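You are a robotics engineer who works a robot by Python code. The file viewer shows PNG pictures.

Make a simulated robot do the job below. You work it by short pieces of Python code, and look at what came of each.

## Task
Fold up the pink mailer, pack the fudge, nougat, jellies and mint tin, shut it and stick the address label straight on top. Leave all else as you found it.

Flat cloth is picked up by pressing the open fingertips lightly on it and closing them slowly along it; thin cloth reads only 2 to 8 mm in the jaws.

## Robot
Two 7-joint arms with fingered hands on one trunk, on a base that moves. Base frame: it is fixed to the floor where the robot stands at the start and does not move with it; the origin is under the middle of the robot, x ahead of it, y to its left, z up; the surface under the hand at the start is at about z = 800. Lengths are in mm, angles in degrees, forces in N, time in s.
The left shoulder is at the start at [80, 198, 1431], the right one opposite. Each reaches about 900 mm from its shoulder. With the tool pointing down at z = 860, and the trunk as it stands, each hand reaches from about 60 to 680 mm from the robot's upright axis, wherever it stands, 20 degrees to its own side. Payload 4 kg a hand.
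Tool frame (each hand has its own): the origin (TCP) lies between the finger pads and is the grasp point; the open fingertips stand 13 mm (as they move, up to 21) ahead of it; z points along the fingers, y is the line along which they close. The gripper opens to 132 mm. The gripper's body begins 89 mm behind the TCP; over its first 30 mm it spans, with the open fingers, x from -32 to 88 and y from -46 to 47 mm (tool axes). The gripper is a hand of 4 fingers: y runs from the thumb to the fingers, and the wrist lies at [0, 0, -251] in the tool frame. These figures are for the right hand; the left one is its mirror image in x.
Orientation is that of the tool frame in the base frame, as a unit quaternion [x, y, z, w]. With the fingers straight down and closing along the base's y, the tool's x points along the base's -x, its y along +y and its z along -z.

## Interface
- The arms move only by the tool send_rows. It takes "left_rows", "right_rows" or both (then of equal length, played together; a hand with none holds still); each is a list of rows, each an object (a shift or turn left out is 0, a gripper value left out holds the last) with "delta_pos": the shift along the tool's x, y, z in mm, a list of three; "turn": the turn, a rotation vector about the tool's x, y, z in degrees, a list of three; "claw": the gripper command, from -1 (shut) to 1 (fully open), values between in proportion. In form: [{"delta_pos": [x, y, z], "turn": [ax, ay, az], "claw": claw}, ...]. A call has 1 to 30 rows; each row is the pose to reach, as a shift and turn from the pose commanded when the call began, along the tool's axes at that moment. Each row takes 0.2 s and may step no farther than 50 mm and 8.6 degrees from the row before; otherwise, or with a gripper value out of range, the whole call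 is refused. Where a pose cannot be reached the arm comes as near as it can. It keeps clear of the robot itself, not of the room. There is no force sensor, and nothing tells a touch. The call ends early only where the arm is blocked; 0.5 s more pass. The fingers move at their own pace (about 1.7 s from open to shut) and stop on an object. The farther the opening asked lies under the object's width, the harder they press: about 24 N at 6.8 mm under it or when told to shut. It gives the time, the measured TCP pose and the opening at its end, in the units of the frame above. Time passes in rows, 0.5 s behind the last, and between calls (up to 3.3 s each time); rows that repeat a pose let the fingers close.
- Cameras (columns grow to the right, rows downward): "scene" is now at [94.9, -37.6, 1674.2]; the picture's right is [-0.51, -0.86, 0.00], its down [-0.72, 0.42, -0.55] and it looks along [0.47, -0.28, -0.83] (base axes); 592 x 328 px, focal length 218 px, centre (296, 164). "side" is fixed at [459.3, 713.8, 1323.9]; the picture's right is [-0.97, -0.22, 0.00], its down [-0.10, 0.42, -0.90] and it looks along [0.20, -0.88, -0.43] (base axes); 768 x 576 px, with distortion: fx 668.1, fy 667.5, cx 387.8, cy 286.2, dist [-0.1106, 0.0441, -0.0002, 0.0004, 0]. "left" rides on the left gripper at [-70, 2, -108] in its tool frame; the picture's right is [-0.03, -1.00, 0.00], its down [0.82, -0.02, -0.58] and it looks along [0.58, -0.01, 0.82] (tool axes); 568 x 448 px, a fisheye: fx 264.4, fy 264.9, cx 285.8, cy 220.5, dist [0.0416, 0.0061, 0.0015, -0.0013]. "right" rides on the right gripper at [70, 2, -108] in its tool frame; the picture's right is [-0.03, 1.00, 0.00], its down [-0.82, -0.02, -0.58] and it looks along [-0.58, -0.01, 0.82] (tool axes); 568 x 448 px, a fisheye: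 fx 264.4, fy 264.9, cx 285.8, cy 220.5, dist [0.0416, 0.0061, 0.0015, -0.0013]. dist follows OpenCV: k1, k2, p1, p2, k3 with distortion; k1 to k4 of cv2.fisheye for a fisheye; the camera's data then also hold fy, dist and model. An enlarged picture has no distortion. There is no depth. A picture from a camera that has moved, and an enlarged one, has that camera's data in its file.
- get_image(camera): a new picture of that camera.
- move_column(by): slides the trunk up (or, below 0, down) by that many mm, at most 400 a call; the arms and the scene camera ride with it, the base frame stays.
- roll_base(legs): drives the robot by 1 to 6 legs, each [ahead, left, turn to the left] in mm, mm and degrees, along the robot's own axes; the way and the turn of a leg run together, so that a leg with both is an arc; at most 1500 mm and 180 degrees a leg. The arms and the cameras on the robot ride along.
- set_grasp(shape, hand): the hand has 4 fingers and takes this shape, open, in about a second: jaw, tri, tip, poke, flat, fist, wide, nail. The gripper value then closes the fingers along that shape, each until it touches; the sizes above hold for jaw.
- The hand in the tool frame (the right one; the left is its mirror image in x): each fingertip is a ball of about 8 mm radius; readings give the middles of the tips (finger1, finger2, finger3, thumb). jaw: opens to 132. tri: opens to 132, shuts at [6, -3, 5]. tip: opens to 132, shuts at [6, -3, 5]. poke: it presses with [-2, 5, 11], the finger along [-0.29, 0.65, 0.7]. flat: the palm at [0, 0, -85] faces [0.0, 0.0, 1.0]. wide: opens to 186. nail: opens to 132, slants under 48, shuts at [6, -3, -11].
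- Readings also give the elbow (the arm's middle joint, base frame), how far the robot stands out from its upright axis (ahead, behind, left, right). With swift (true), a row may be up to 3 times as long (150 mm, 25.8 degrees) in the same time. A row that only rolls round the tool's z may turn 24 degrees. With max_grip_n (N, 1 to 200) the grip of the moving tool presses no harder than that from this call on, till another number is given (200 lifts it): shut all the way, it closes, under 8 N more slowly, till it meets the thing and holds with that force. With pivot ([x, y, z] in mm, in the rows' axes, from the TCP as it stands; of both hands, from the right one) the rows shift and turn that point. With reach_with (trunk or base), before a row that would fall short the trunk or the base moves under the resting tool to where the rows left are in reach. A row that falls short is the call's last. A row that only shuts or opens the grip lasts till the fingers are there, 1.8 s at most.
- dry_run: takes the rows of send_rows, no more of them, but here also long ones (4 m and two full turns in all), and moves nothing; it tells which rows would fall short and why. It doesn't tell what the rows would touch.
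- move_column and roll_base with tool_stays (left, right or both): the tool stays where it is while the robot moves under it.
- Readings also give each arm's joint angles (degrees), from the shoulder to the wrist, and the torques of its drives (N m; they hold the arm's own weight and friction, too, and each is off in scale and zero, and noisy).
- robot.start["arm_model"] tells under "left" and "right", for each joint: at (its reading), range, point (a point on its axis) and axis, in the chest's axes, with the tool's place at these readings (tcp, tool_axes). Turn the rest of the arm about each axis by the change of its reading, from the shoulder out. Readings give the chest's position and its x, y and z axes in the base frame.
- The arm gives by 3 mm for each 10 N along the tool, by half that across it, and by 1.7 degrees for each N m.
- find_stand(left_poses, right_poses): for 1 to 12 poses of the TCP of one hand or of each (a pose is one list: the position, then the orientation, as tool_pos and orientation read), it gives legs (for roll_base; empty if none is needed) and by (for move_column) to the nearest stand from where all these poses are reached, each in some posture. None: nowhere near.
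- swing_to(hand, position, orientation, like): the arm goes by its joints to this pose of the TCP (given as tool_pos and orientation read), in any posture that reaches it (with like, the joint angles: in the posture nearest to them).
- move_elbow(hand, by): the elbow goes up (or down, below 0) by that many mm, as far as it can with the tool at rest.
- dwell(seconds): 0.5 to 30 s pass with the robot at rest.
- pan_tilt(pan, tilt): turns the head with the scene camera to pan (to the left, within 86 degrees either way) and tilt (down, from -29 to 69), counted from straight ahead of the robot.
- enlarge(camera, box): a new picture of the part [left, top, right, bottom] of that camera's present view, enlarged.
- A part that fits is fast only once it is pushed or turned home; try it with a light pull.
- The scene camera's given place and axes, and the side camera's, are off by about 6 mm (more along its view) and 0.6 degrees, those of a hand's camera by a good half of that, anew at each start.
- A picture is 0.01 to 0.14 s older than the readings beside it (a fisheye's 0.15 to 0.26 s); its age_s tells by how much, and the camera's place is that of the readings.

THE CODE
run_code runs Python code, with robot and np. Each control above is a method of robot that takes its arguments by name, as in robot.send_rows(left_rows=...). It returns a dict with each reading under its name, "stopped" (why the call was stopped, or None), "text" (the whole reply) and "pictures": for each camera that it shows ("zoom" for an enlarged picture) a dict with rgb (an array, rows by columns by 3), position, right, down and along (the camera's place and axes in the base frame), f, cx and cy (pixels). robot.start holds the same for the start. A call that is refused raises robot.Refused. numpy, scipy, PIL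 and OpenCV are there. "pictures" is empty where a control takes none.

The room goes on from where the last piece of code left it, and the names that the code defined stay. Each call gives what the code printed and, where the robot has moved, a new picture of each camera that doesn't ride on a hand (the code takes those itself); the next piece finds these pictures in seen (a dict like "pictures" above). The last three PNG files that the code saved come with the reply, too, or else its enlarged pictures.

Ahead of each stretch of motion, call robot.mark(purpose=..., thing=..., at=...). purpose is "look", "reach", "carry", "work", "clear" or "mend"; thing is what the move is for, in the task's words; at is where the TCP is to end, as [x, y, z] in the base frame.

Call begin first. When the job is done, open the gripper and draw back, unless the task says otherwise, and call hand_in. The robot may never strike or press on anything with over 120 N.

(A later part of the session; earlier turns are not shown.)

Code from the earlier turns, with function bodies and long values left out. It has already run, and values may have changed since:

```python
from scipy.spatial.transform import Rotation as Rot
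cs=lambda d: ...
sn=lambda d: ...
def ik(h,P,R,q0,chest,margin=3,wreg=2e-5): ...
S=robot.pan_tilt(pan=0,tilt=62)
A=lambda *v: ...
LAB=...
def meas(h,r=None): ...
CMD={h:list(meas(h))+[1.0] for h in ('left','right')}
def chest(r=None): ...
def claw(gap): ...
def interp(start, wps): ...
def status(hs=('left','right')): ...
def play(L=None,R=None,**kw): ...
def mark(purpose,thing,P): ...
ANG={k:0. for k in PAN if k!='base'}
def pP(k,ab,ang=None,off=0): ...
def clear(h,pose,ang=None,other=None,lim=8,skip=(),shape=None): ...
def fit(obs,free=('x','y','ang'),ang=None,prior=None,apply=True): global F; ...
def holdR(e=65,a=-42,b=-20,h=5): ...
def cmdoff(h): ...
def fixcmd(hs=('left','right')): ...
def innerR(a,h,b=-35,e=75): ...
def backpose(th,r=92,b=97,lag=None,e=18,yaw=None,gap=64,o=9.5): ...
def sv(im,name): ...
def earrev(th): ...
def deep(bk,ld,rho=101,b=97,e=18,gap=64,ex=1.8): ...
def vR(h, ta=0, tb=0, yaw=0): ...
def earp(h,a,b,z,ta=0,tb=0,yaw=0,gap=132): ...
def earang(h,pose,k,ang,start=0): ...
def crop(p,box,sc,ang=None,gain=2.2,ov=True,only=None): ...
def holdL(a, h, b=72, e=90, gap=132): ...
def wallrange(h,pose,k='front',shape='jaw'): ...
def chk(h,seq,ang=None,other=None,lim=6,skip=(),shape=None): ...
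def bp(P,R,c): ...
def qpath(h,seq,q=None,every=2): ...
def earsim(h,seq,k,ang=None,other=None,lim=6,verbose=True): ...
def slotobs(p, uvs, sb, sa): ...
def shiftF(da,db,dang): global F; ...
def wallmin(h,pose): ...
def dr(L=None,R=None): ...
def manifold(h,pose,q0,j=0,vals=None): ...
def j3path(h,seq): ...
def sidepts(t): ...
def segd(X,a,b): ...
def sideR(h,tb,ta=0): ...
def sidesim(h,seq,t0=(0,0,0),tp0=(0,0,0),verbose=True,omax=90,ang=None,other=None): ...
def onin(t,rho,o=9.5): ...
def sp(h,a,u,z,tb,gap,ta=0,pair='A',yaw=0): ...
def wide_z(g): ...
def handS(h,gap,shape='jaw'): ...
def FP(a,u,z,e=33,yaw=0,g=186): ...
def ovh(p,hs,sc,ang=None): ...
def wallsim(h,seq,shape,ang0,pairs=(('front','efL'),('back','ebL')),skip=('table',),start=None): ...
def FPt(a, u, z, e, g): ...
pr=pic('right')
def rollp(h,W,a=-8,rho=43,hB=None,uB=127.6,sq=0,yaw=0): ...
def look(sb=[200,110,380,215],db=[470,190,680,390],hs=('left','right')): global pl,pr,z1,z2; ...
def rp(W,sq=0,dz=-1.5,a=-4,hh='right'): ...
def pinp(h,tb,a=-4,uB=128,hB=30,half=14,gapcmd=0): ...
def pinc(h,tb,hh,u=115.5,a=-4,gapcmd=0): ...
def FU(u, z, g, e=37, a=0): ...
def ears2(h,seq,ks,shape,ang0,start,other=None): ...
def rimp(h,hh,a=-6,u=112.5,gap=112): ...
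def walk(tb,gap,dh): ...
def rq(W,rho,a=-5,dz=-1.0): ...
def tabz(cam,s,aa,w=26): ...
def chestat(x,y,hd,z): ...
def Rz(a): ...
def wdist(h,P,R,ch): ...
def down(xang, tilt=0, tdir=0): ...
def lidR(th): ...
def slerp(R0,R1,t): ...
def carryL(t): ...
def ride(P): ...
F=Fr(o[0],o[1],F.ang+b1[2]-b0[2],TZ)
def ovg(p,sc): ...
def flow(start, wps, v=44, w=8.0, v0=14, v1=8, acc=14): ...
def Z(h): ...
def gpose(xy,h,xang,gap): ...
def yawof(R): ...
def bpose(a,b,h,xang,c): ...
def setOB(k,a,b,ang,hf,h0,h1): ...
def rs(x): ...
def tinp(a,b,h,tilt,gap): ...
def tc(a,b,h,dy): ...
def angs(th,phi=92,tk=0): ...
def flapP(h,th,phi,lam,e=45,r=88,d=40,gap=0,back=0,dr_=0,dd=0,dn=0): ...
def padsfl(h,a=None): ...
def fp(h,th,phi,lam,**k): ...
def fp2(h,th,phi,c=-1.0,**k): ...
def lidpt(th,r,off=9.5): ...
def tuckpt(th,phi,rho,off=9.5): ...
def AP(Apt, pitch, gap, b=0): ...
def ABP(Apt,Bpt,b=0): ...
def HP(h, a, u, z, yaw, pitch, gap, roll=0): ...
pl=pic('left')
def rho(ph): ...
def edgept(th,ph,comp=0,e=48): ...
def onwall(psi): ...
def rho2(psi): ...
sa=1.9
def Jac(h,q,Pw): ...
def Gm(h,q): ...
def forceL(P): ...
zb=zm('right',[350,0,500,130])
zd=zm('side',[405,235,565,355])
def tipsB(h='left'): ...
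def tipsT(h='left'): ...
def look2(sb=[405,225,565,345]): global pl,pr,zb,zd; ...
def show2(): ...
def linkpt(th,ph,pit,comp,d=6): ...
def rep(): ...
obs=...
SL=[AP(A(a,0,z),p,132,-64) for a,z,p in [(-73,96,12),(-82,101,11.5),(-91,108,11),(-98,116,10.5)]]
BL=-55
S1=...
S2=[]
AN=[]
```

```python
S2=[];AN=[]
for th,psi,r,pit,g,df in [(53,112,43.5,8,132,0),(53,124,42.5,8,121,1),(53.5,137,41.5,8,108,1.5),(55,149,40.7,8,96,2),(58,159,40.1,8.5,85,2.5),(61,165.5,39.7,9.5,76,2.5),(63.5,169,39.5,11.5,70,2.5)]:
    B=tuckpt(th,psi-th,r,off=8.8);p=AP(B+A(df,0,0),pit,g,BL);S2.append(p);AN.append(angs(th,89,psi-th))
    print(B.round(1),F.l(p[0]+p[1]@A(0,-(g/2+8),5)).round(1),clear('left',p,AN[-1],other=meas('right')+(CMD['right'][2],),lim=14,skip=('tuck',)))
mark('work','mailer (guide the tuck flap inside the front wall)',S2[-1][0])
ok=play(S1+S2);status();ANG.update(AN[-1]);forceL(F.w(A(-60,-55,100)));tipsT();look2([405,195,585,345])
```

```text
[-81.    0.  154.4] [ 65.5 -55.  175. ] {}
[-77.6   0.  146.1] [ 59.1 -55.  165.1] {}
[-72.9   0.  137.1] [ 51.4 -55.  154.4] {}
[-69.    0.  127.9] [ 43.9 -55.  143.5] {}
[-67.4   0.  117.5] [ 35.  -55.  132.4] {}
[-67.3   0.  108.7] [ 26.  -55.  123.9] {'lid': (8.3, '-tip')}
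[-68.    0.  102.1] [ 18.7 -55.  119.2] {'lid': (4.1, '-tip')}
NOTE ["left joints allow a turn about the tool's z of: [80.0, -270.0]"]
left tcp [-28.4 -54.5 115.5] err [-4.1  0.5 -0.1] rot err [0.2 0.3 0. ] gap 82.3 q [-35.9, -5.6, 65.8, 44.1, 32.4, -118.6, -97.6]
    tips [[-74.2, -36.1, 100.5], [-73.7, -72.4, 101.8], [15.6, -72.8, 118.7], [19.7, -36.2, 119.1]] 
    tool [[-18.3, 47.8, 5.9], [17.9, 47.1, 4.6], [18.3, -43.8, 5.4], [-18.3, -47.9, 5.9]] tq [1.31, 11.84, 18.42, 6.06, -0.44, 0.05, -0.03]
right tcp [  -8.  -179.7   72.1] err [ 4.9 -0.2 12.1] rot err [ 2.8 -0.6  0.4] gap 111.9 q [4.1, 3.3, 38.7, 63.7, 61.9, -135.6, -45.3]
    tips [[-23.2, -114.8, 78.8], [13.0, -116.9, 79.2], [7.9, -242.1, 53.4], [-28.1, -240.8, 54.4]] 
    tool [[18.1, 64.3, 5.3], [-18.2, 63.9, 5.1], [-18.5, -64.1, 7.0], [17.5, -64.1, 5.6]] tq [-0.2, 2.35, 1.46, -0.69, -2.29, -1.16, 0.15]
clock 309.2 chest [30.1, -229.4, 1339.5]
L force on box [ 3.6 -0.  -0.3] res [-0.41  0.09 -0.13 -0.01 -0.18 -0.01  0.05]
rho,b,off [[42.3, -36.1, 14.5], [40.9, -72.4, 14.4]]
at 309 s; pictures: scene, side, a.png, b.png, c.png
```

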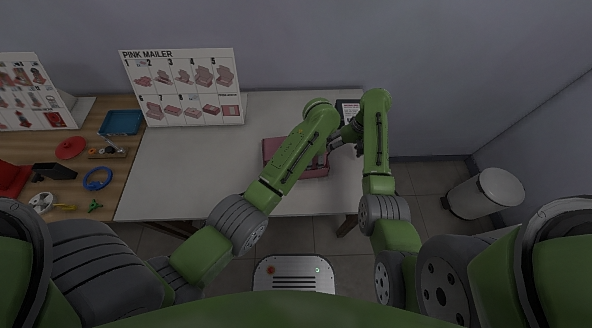

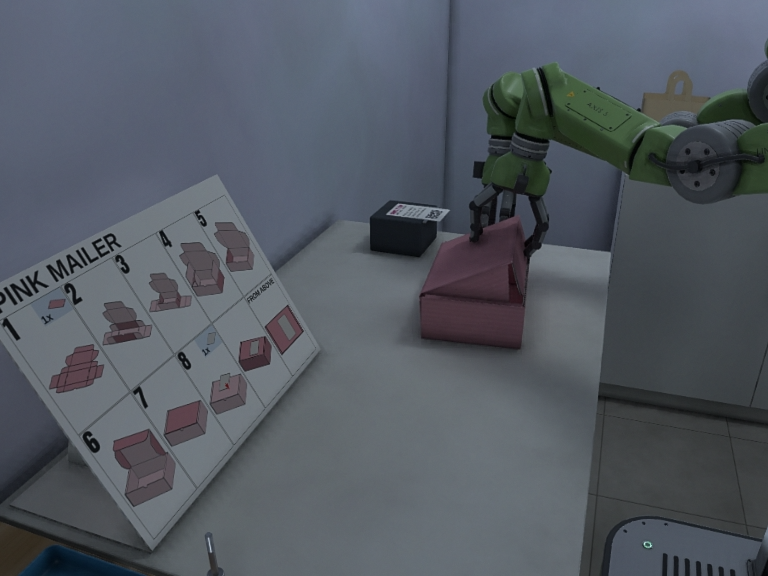

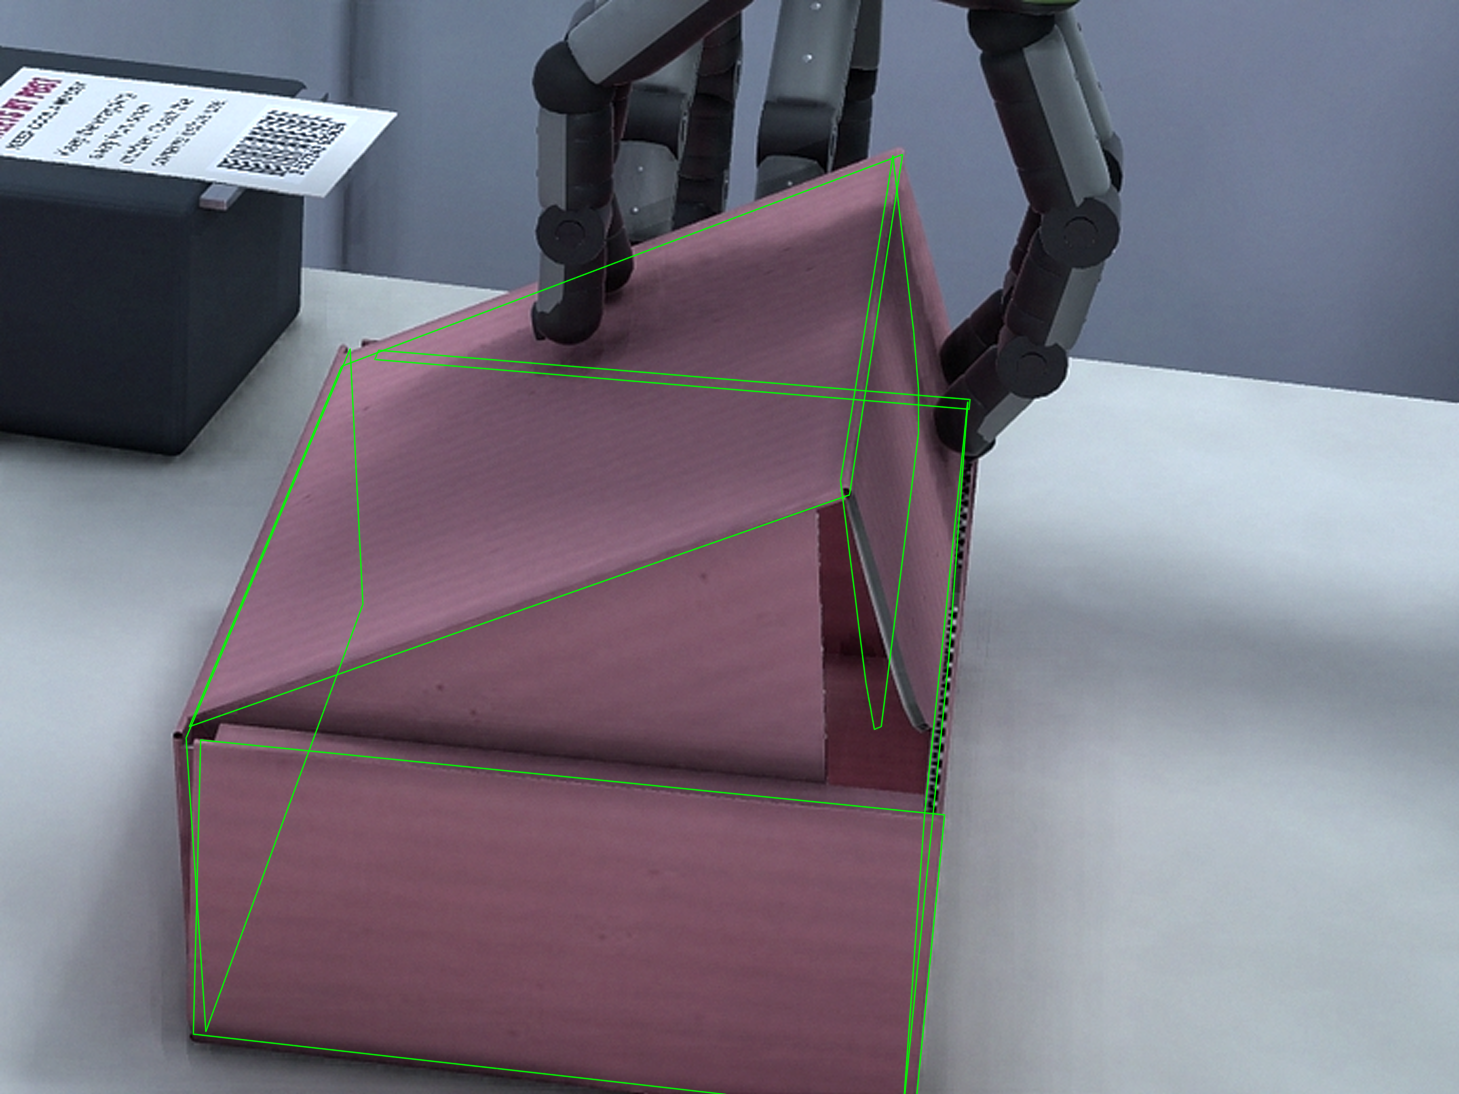

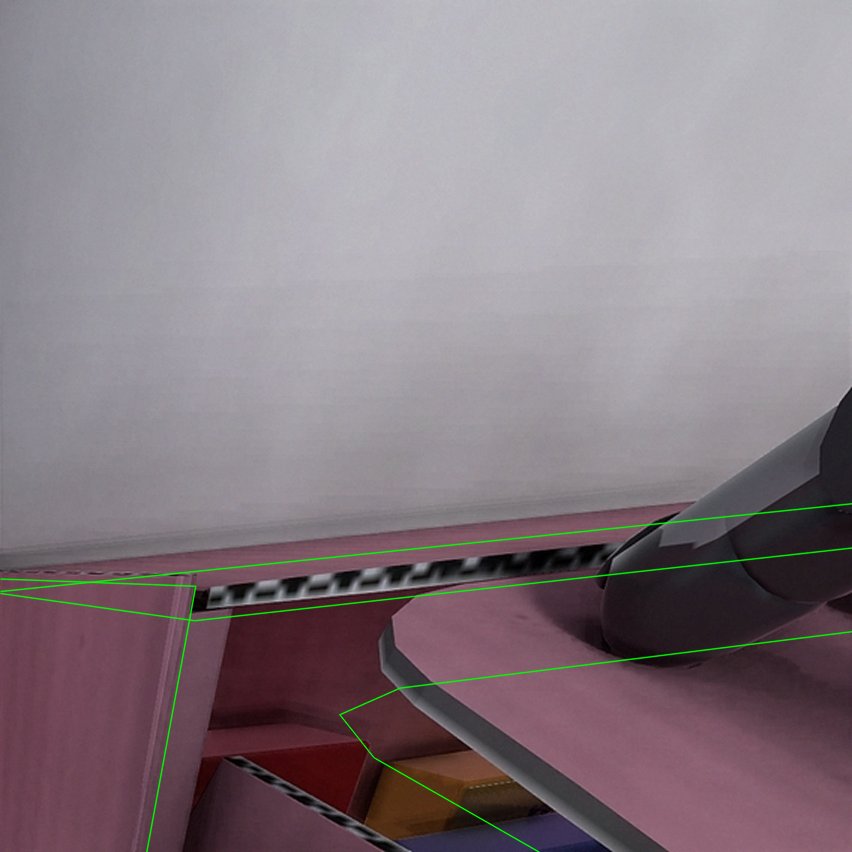

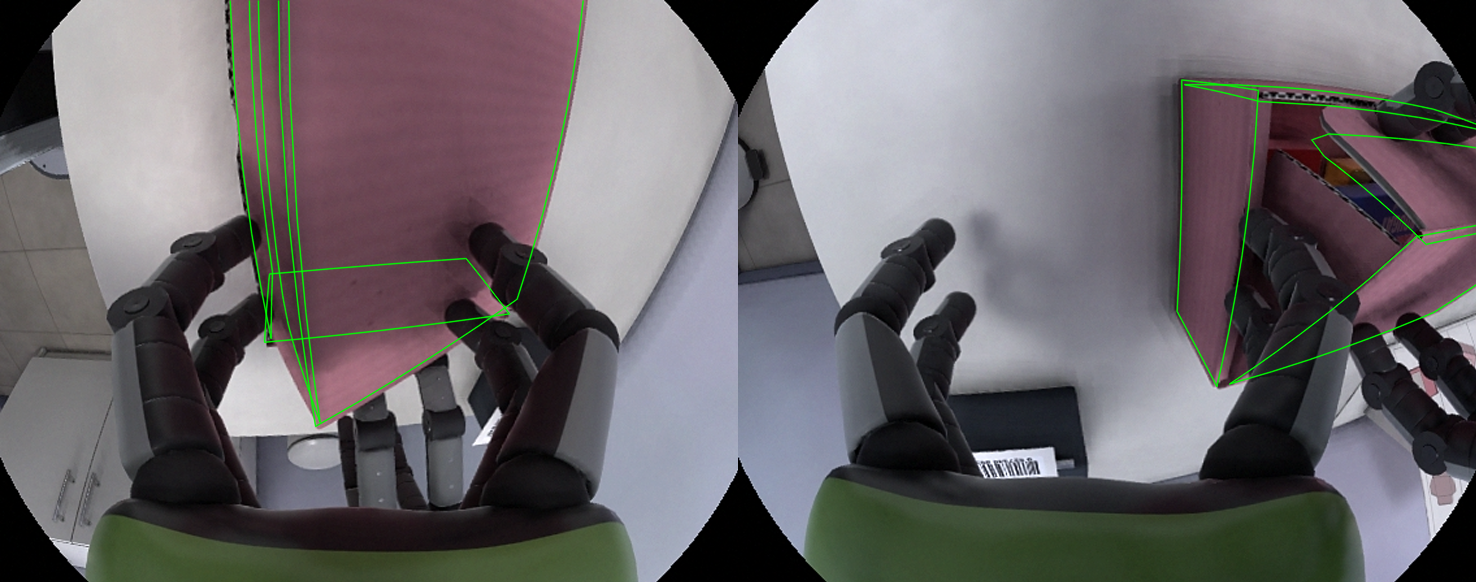

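```python
r=robot.get_image(camera='left');print(r['text'][:900])
look2([405,195,585,345])
obs=[(zd,A(197,742)/sa,'outL',(77.5,189.5),3),(zd,A(946,815)/sa,'outL',(-77.5,189.5),3),(zd,A(192,1040)/sa,'outL',(77.5,118),3),
(zd,A(935,810)/sa,'front',(-147,115),1.5),(zd,A(178,736)/sa,'back',(147.5,115),1.5),(zd,A(343,349)/sa,'back',(147.5,-115),1.5),
(zd,A(846,491)/sa,'tuck',(297.5,104),1.5),(zd,A(900,149)/sa,'lid',(297.5,-106.5),3),(zd,A(935,718)/sa,'tuck',(362,83),3),
(zb,A(207,587)/1.5,'front',(-147,-115),3),(zb,A(196,574)/1.5,'outR',(-77.5,-189.5),0),(zb,A(440,590)/1.5,'tuck',(362,-83),3),(pr,(A(1178,80)-A(738,0))/1.3,'outR',(-77.5,-118),3),(pr,(A(1175,311)-A(738,0))/1.3,'outR',(77.5,-118),3),
(pl,A(318,428)/1.3,'lid',(297.5,-106.5),3)]
fit(obs,free=('x','y','ang','back','front','lid','tuck'));rep();tipsT();show2()
```

```text
taken
{'x': 537.8, 'y': -301.0, 'ang': -0.1, 'back': 84.5, 'front': 91.1, 'lid': 69.5, 'tuck': 97.4} resid mm [1.  1.4 0.1 1.1 0.5 0.2 0.3 0.2 1.5 0.8 0.9 0.8 1.1 1.5 0.4]
theta 64.0 tip,hinge [[-72.1, 0.0, 76.7], [-51.5, 0.0, 137.9]] front in [[-73.6   0.   72. ]] lid hinge [[83.3  0.  72.2]]
rho,b,off [[42.5, -36.3, 9.0], [41.1, -72.5, 8.9]]
at 309 s; pictures: a.png, b.png, c.png
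```

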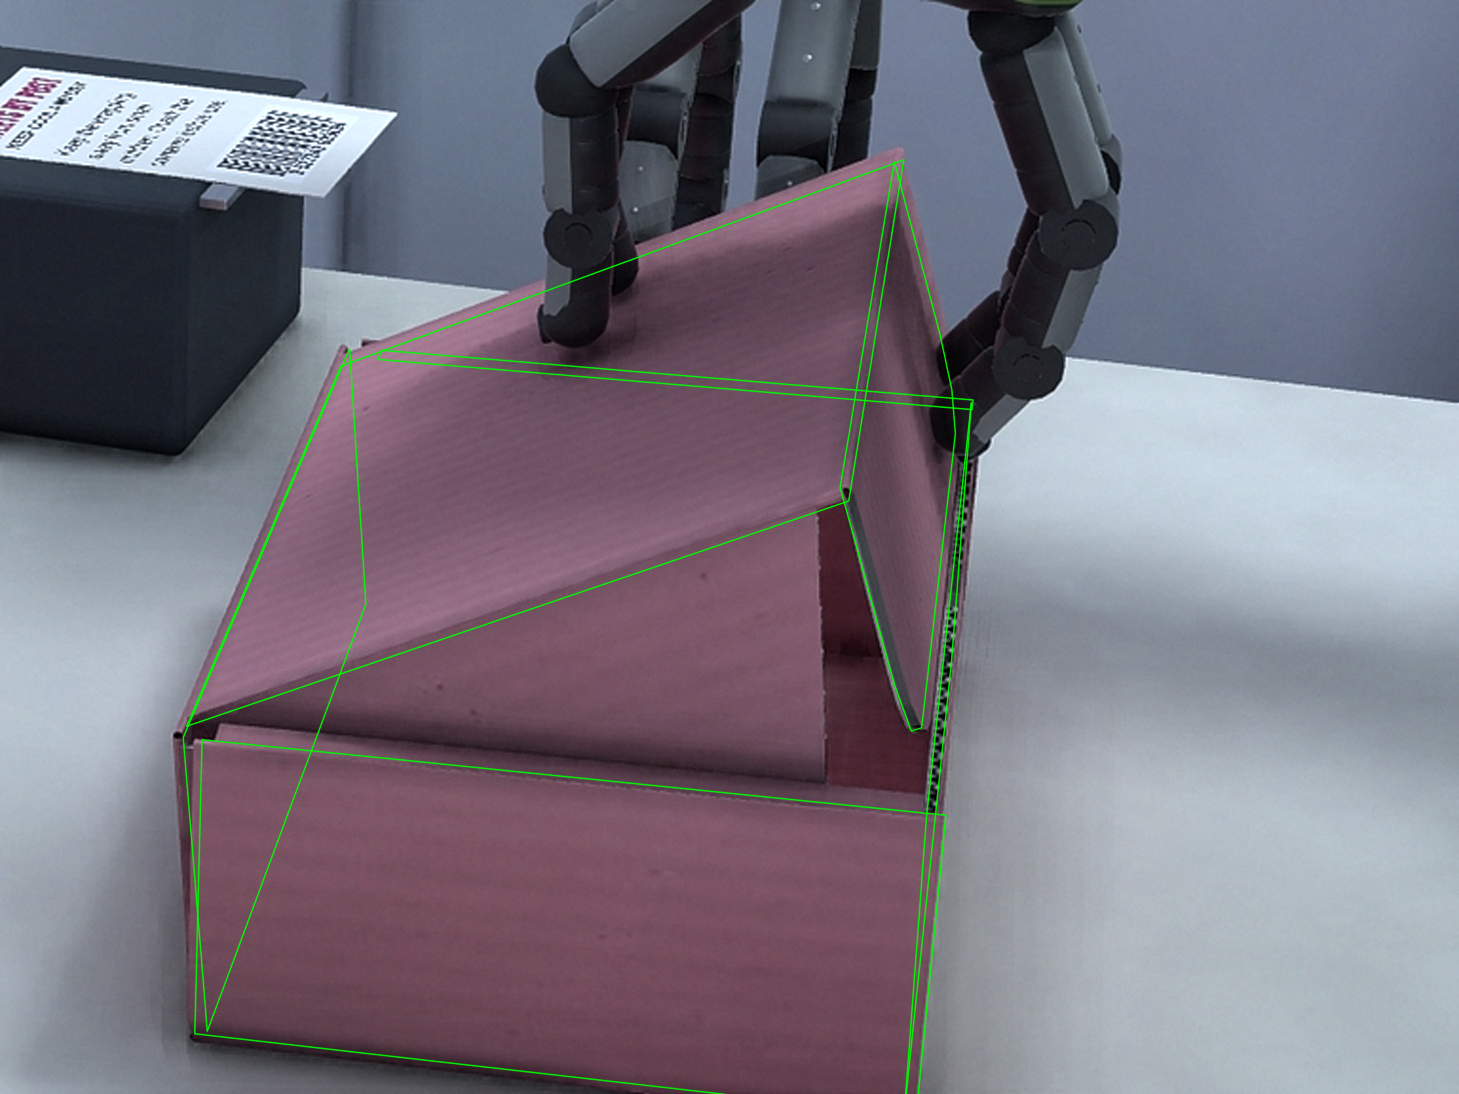

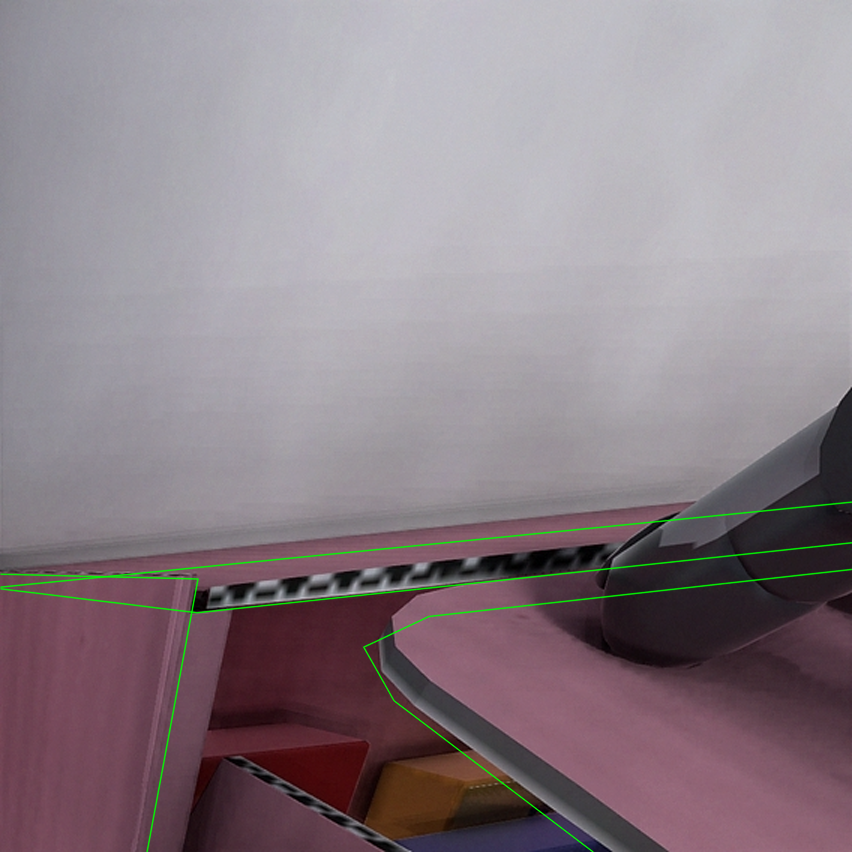

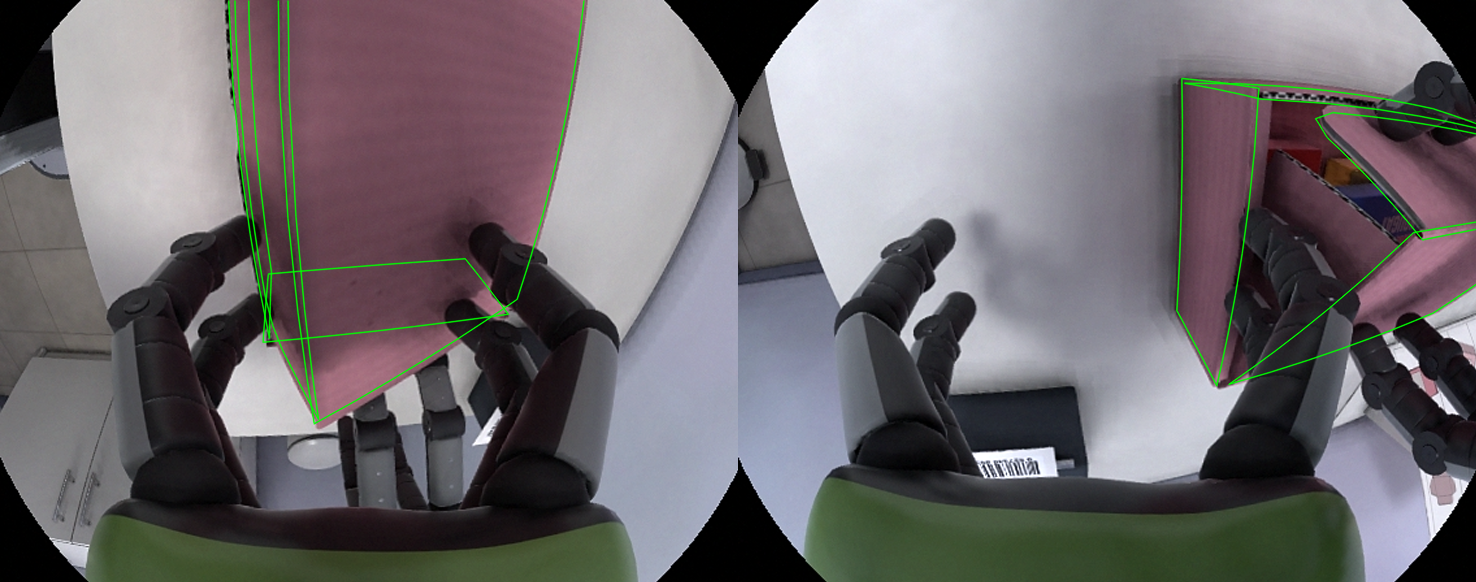

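```python
SL=[];AN=[]
for th,psi,pit in [(64,168.5,11.5),(66,170,13.2),(68,170.5,14.8),(69.5,170.5,16)]:
    B=tuckpt(th,psi-th,41.3,off=8.9);p=AP(B+A(5,0,0),pit,70,BL);SL.append(p);AN.append(angs(th,89,psi-th))
    pa=AP(B+A(1,0,0),pit,70,BL)
    print(B.round(1),tuckpt(th,psi-th,64.5,0).round(1),clear('left',pa,AN[-1],other=meas('right')+(CMD['right'][2],),lim=10,skip=('tuck',)))
mark('work','mailer (lower the tuck flap inside the front wall)',SL[-1][0])
ok=play(SL);status();ANG.update(AN[-1]);forceL(F.w(A(-60,-55,90)));tipsT();look2([405,195,585,345])
```

```text
[-68.5   0.   99.2] [-64.4   0.   74.7] {'lid': (1.1, '-tip')}
[-69.6   0.   94.1] [-64.9   0.   69.7] {'lid': (0.7, '-tip')}
[-71.4   0.   89.1] [-66.4   0.   64.7] {'front': (9.5, '+tip'), 'lid': (0.1, '-tip')}
[-72.8   0.   85.4] [-67.8   0.   61.1] {'front': (5.6, '+tip'), 'lid': (-0.2, '-tip')}
NOTE ["left joints allow a turn about the tool's z of: [70.0, -270.0]"]
left tcp [-29.9 -53.7 103.8] err [-2.1  1.3  1.7] rot err [-0.1 -0.  -0.1] gap 72.7 q [-37.9, -9.7, 64.4, 49.2, 25.8, -112.8, -99.1]
    tips [[-70.3, -35.8, 86.8], [-70.5, -72.0, 87.0], [11.7, -71.6, 110.3], [15.5, -36.0, 111.2]] 
    tool [[-17.9, 43.5, 5.2], [18.3, 43.7, 5.0], [17.8, -41.8, 5.3], [-17.8, -45.7, 5.4]] tq [0.77, 10.05, 15.48, 4.48, -0.31, 0.09, -0.04]
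right tcp [  -7.2 -179.9   72.2] err [ 4.8 -0.4 12.2] rot err [ 2.8 -0.6  0.4] gap 112.2 q [4.2, 3.4, 38.7, 63.6, 62.0, -135.6, -45.3]
    tips [[-22.5, -115.0, 78.9], [13.7, -117.0, 79.3], [8.8, -242.3, 53.5], [-27.2, -241.0, 54.5]] 
    tool [[18.1, 64.3, 5.3], [-18.2, 63.9, 5.1], [-18.5, -64.1, 7.0], [17.5, -64.1, 5.6]] tq [-0.48, 1.98, 1.2, -0.32, -2.23, -0.94, 0.06]
clock 310.7 chest [29.9, -229.4, 1339.5]
L force on box [ 3.2 -0.5 -4.7] res [-0.17 -0.96  0.4   0.15 -0.11  0.05  0.07]
rho,b,off [[39.6, -35.8, 6.6], [39.4, -72.0, 6.9]]
at 311 s; pictures: scene, side, a.png, b.png, c.png
```

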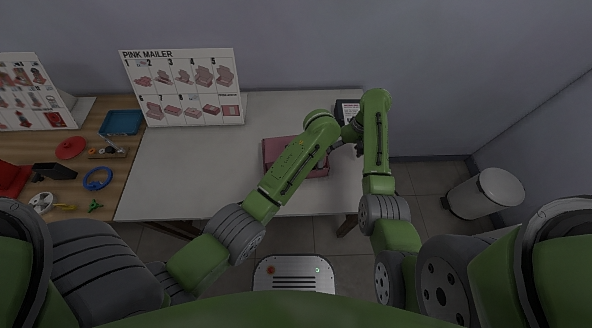

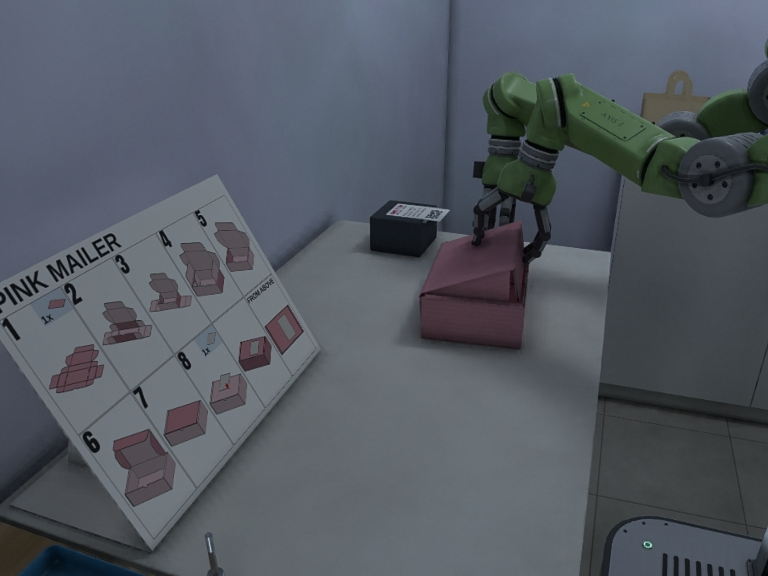

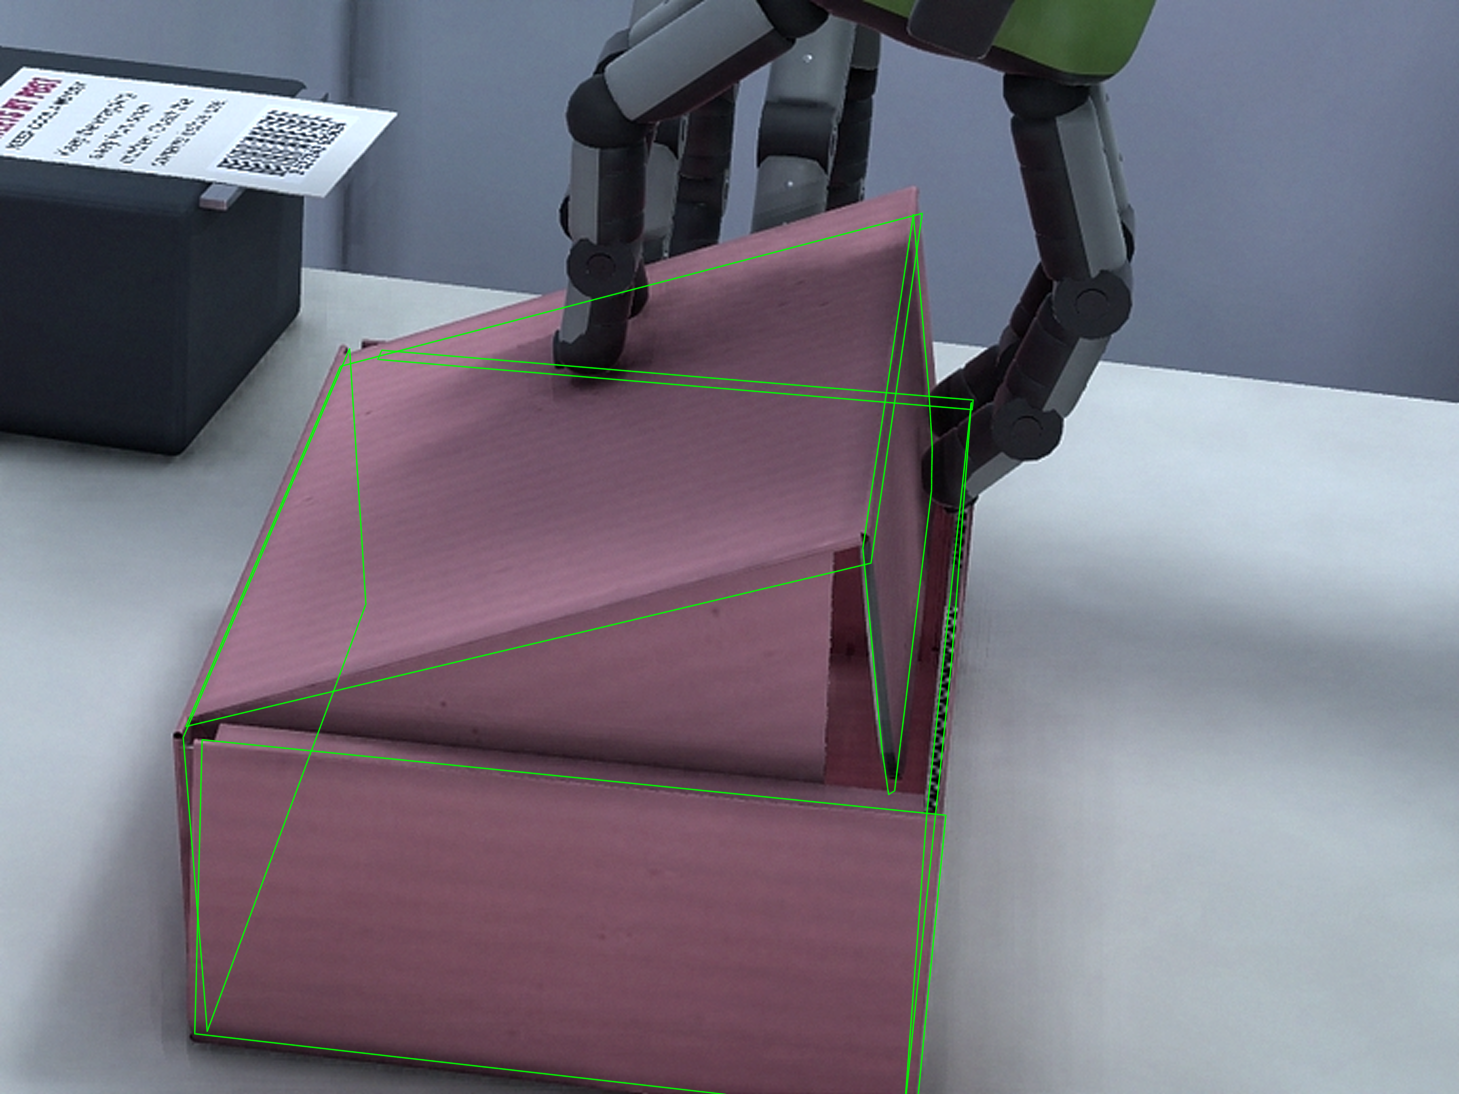

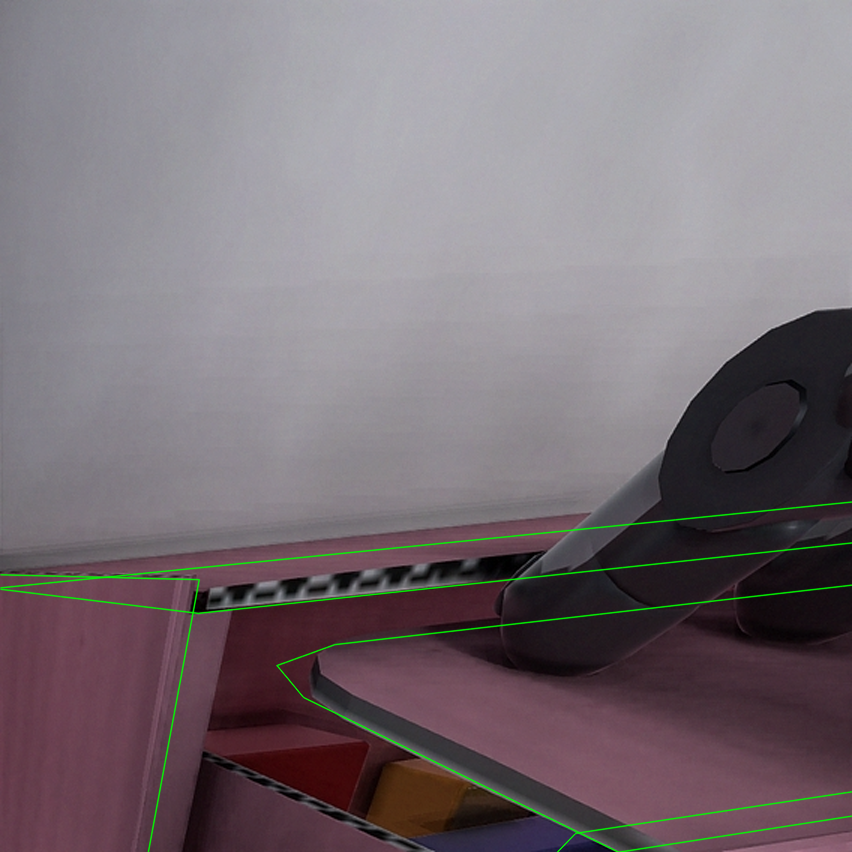

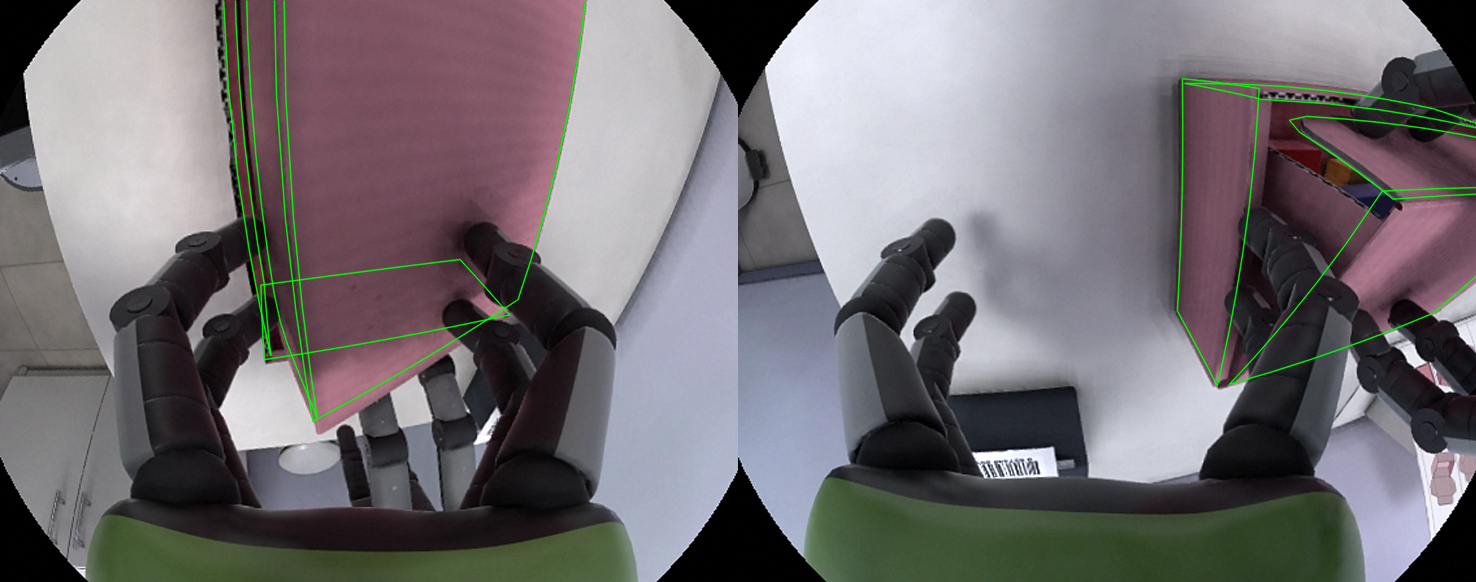

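```python
LAB=np.array(LAB);print(LAB)
def LR(yaw,pit): # right hand pointing ahead (yaw, world), pitched down, camera to the right
    z=A(cs(pit)*cs(yaw),cs(pit)*sn(yaw),-sn(pit));x=A(sn(yaw),-cs(yaw),0);return np.c_[x,np.cross(z,x),z]
nearmid=(LAB[2]+LAB[3])/2;ld=A(cs(-7.6),sn(-7.6),0)
def tryR(seq): 
    qpath('right',seq,every=1);print('   ',dr(R=seq))
up0=(CMD['right'][0]+A(4,-8,45),CMD['right'][1],CMD['right'][2])
for pit in (0,10):
    pre=(A(nearmid[0],nearmid[1],874.5)-40*ld,LR(-7.6,pit),claw(40));g=(A(nearmid[0],nearmid[1],874.5)+10*ld,LR(-7.6,pit),claw(40))
    s=flow(CMD['right'],[up0,pre,g]);print('pick',pit);tryR(s)
for pit,gam in ((18,0),(25,0),(32,0),(18,20),(25,20)):
    R=F.R@Rot.from_euler('y',pit,degrees=True).as_matrix()@LR(gam,0);p=(F.w(A(-50,-20,74+100*sn(pit))),R,-1)
    s2=s+flow(s[-1],[(A(600,-540,930),LR(-5,10),-1),p]);print('place',pit,gam,(p[0]-251*R[:,2]).round());tryR(s2)
```

```text
[[ 755.77136307 -535.12813393  874.77209605]
 [ 746.4450812  -610.82818006  874.49180896]
 [ 632.9497314  -595.69471296  874.47177659]
 [ 642.34981455 -519.71922245  874.41934166]]
pick 0
right q min [  -8.  -19.  -12.   63. -161. -143. -117.] max [  3.   8.  45. 100.  64.  -4.  -9.] end [   1.    8.  -12.   78. -161.  -19.   -9.] worst 33.0
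    right hand would fall short: row 17, 18, 19, 20 (row 17: the arm can't take that pose from this posture; short by 9.0 mm and 7.0 degrees; another posture of the arm reaches the last pose; with reach_with the robot looks for a place from which the rows are in reach)
pick 10
right q min [  -5.  -37.   10.   40.  -47. -143. -158.] max [  9.   3.  60. 100.  64.  16. -40.] end [   8.  -20.   50.   40.  -44.   15. -146.] worst 0.0
    every row is in reach
place 18 0 [ 249. -321.  982.]
right q min [ -42.  -61.   10.   36.  -61. -143. -158.] max [  9.   3.  84. 100.  64.  16. -40.] end [-42. -50.  50.  82. -60. -41. -90.] worst 0.0
    every row is in reach
place 25 0 [ 260. -321. 1022.]
right q min [ -16.  -63.   10.   36. -161. -143. -158.] max [  9.   3.  91. 100.  64.  16. -20.] end [ -16.  -63.   68.   72. -161.   10.  -20.] worst 75.9
    right hand would fall short: row 25, 26, 27, 28, 29 (row 25: joint 2, 5 at its end (1 is at the shoulder); short by 21.0 mm and 1.0 degrees; another posture of the arm reaches the last pose; with reach_with the robot looks for a place from which the rows are in reach)
place 32 0 [ 275. -321. 1060.]
right q min [ -13.  -63.   10.   35. -161. -143. -158.] max [  9.   3.  92. 100.  64.  23. -26.] end [ -13.  -63.   68.   76. -161.   23.  -26.] worst 87.1
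    right hand would fall short: row 25, 26, 27, 28, 29 (row 25: joint 2, 5 at its end (1 is at the shoulder); short by 31.0 mm and 3.0 degrees; another posture of the arm reaches the last pose; with reach_with the robot looks for a place from which the rows are in reach)
place 18 20 [ 263. -406.  977.]
right q min [ -17.  -63.   10.   34.  -99. -143. -158.] max [ 10.   3.  92. 100.  64.  27. -40.] end [-17. -63.  68.  68. -97.  13. -87.] worst 0.0
    every row is in reach
place 25 20 [ 274. -406. 1015.]
right q min [ -16.  -63.   10.   34. -146. -143. -158.] max [ 10.   3.  92. 100.  64.  27. -40.] end [ -16.  -63.   67.   77. -146.   22.  -40.] worst 0.0
    every row is in reach
at 311 s; pictures: scene, side
```

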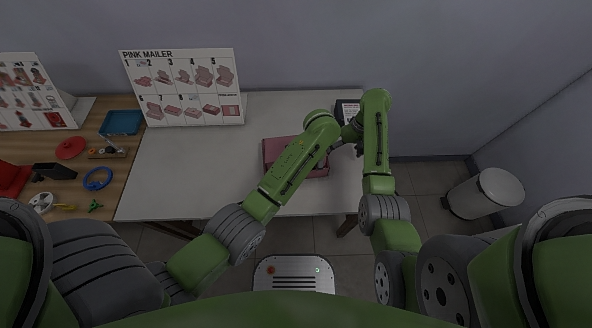

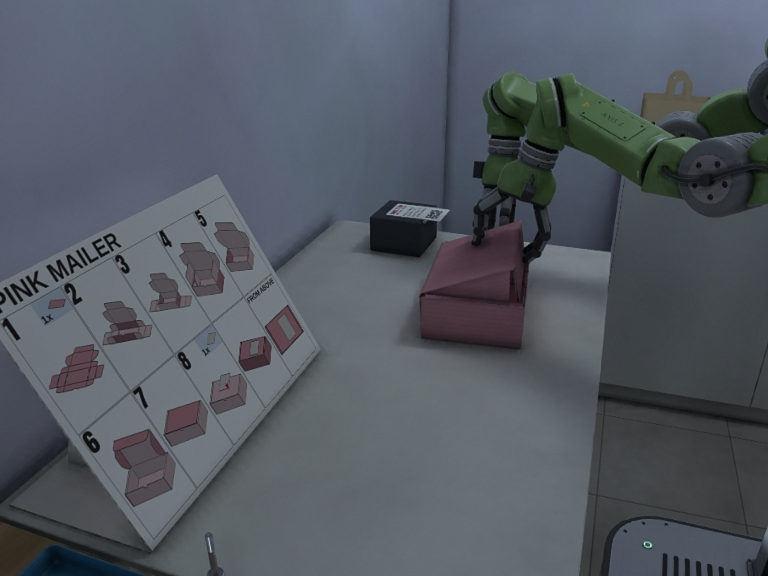

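```python
NM=A(nearmid[0],nearmid[1],874.5)
def qtrace(h,seq,q=None):
    q=np.array(S[h+'_joint angles']) if q is None else q;Q=[q];ch=chest();worst=0
    for p0,p1 in zip([tuple(CMD[h])]+seq[:-1],seq):
        for p in interp(p0,[p1+(12,3)]):
            q,ep,er=ik(h,p[0],p[1],q,ch);worst=max(worst,ep+3*er)
        Q.append(q)
    return np.array(Q),worst
for pit,myaw in ((5,-7.6),(5,10),(5,-25),(12,-7.6),(12,10),(0,10),(0,25)):
    mid=(A(560,-535,925),LR(myaw,45),claw(70))
    pre=(NM-40*ld+Z(40*sn(pit)),LR(-7.6,pit),claw(36));g=(NM+10*ld,LR(-7.6,pit),claw(36))
    s=flow(CMD['right'],[up0,mid,pre,g]);n1=len(s)
    lift=(NM+Z(25),LR(-7.6,pit+3),-1)
    p=(F.w(A(-50,-20,105))+90*ld,F.R@LR(0,18),-1)
    s2=s+flow(g,[lift])+flow(lift,[(p[0]+A(15,-60,25),F.R@LR(-2,15),-1),p])
    Q,w=qtrace('right',s2);print(pit,myaw,n1,'grasp',Q[n1].round(),'end',Q[-1].round(),'maxstep',np.abs(np.diff(Q,axis=0)).max(0).round(),'worst',round(w,1));print('   ',dr(R=s2)[:150])
```

```text
5 -7.6 22 grasp [   8.    9.  -16.   83.  -48.   14. -140.] end [ -14.   -2.  -23.  112. -161.   13.  -23.] maxstep [ 6. 12. 29. 14. 45. 20. 36.] worst 66.4
    right hand would fall short: row 16, 17, 18, 19, 20, 21, 22, 23, 24 (row 16: joint 7 at its end (1 is at the shoulder); short by 15.0 mm and 8.0 degre
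5 10 24 grasp [   8.    9.  -16.   83.  -48.   14. -140.] end [ -14.   -2.  -23.  112. -161.   13.  -23.] maxstep [ 6. 17. 34. 18. 43. 26. 36.] worst 66.4
    right hand would fall short: row 14, 15, 16, 17, 18, 19, 20, 21, 22, 23, 24, 25, 26, 27 (row 14: joint 7 at its end (1 is at the shoulder); short by 3
5 -25 20 grasp [   8.    9.  -15.   83.  -48.   14. -140.] end [ -14.   -2.  -23.  112. -161.   13.  -23.] maxstep [ 6. 10. 22. 12. 48. 19. 37.] worst 66.4
    every row is in reach
12 -7.6 21 grasp [   3.   12.  -23.   92.  -10.   -3. -169.] end [ -30.   -5.  -12.  110.  -36.  -35. -123.] maxstep [ 7. 12. 29. 13. 13. 21. 14.] worst 26.9
    right hand would fall short: row 16, 17, 18, 19, 20, 21, 22, 23, 24 (row 16: joint 7 at its end (1 is at the shoulder); short by 16.0 mm and 10.0 degr
12 10 23 grasp [   3.   12.  -23.   92.  -10.   -3. -169.] end [ -30.   -5.  -12.  110.  -36.  -35. -123.] maxstep [ 7. 17. 34. 18. 16. 24. 14.] worst 57.5
    right hand would fall short: row 15, 16, 17, 18, 19, 20, 21, 22, 23, 24, 25, 26, 27 (row 15: joint 7 at its end (1 is at the shoulder); short by 4.0 m
0 10 24 grasp [   8.   11.  -17.   77.  -31.   23. -162.] end [ -14.   -2.  -23.  112. -161.   13.  -23.] maxstep [10. 18. 33. 19. 64. 27. 55.] worst 66.4
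    right hand would fall short: row 14, 15, 16, 17, 18, 19, 20, 21, 22, 23, 24, 25, 26, 27 (row 14: joint 7 at its end (1 is at the shoulder); short by 5
0 25 27 grasp [   8.   11.  -17.   77.  -31.   23. -162.] end [ -14.   -2.  -23.  112. -161.   13.  -23.] maxstep [ 17.  17.  28.  16. 102.  45.  79.] worst 107.4
    right hand would fall short: row 13, 14, 15, 16, 17, 18, 19, 20, 21, 22, 23, 24, 25, 26, 27, 28, 29, 30 (row 13: joint 7 at its end (1 is at the shoul
at 311 s; pictures: scene, side
```

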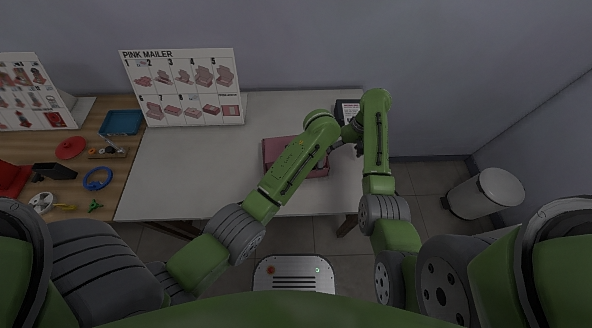

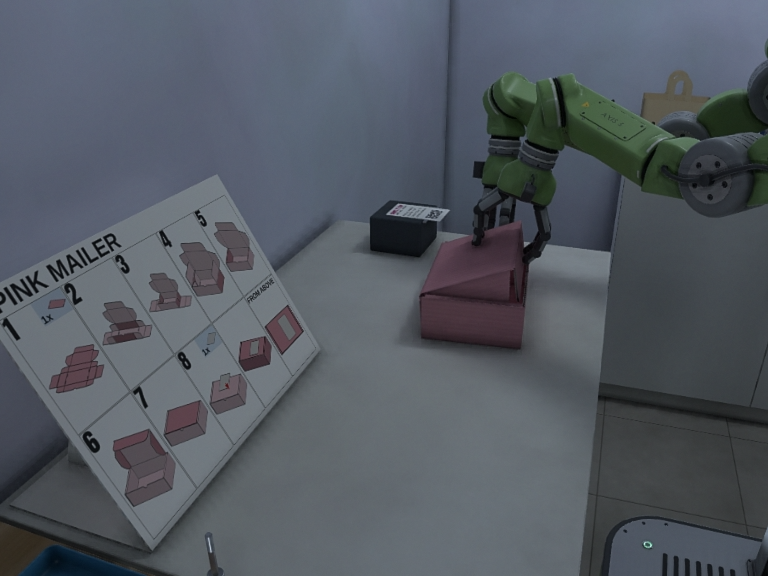

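```python
def LL(yaw,pit): return LR(yaw,pit)@Rz(180)
for pit,myaw,pp,sh in ((0,-7.6,18,90),(5,-7.6,18,90),(5,-20,18,90),(5,5,18,90),(12,-7.6,18,90),(20,-7.6,22,90),(28,-7.6,28,90),(28,-7.6,28,50)):
    mid=(A(560,-540,930),LL(myaw,48),claw(70))
    pre=(NM-40*ld+Z(40*sn(pit)),LL(-7.6,pit),claw(36));g=(NM+10*ld,LL(-7.6,pit),claw(36))
    s=flow(CMD['right'],[up0,mid,pre,g]);n1=len(s)
    lift=(NM+Z(30),LL(-7.6,max(pit,15)),-1)
    p=(F.w(A(-50,-20,105))+sh*ld,F.R@LL(0,pp),-1)
    s2=s+flow(g,[lift])+flow(lift,[(p[0]+A(15,-60,25),F.R@LL(-2,pp),-1),p])
    Q,w=qtrace('right',s2);print(pit,myaw,n1,'grasp',Q[n1].round(),'end',Q[-1].round(),'maxstep',np.abs(np.diff(Q,axis=0)).max(0).round(),'worst',round(w,1));print('   ',dr(R=s2)[:150])
```

```text
0 -7.6 23 grasp [   8.    8.  -12.   75.  161.  -23. -150.] end [-30. -49.  83.  37.  87.  24. -92.] maxstep [ 7. 17. 31. 19. 73. 17. 74.] worst 0.0
    every row is in reach
5 -7.6 22 grasp [   8.    6.  -11.   81.  139.  -14. -133.] end [-30. -49.  83.  37.  87.  24. -92.] maxstep [ 7. 18. 38. 21. 64. 17. 63.] worst 0.0
    every row is in reach
5 -20 24 grasp [   8.    7.  -12.   81.  139.  -14. -133.] end [-30. -49.  83.  37.  87.  24. -92.] maxstep [ 7. 19. 39. 21. 68. 17. 66.] worst 0.0
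    every row is in reach
5 5 21 grasp [   8.    6.   -9.   80.  139.  -14. -133.] end [-30. -49.  83.  37.  87.  24. -92.] maxstep [ 7. 17. 37. 21. 54. 16. 53.] worst 0.0
    every row is in reach
12 -7.6 21 grasp [  8.  -0.   1.  81.  65. -10. -61.] end [-30. -22.  20.  92. -40. -33.  60.] maxstep [ 7. 11. 16.  5. 28. 17. 32.] worst 0.0
    every row is in reach
20 -7.6 20 grasp [  8.  -8.  18.  77.  30. -21. -21.] end [-29. -22.  22.  93. -29. -38.  52.] maxstep [ 7.  6.  6.  6.  9. 17. 13.] worst 0.0
    every row is in reach
28 -7.6 19 grasp [  8.  -8.  23.  77.  22. -35.  -6.] end [-28. -23.  27.  93. -17. -47.  45.] maxstep [ 7.  6.  6.  6.  7. 18.  9.] worst 0.0
    right hand would fall short: row 27, 28, 29 (row 27: the arm would meet the other arm; short by 30.0 mm and 1.0 degrees; another posture of the arm re
28 -7.6 19 grasp [  8.  -8.  23.  77.  22. -35.  -6.] end [-33. -28.  26.  99. -21. -49.  52.] maxstep [ 8.  6.  6.  6.  8. 18. 10.] worst 0.0
    every row is in reach
at 311 s; pictures: scene, side
```

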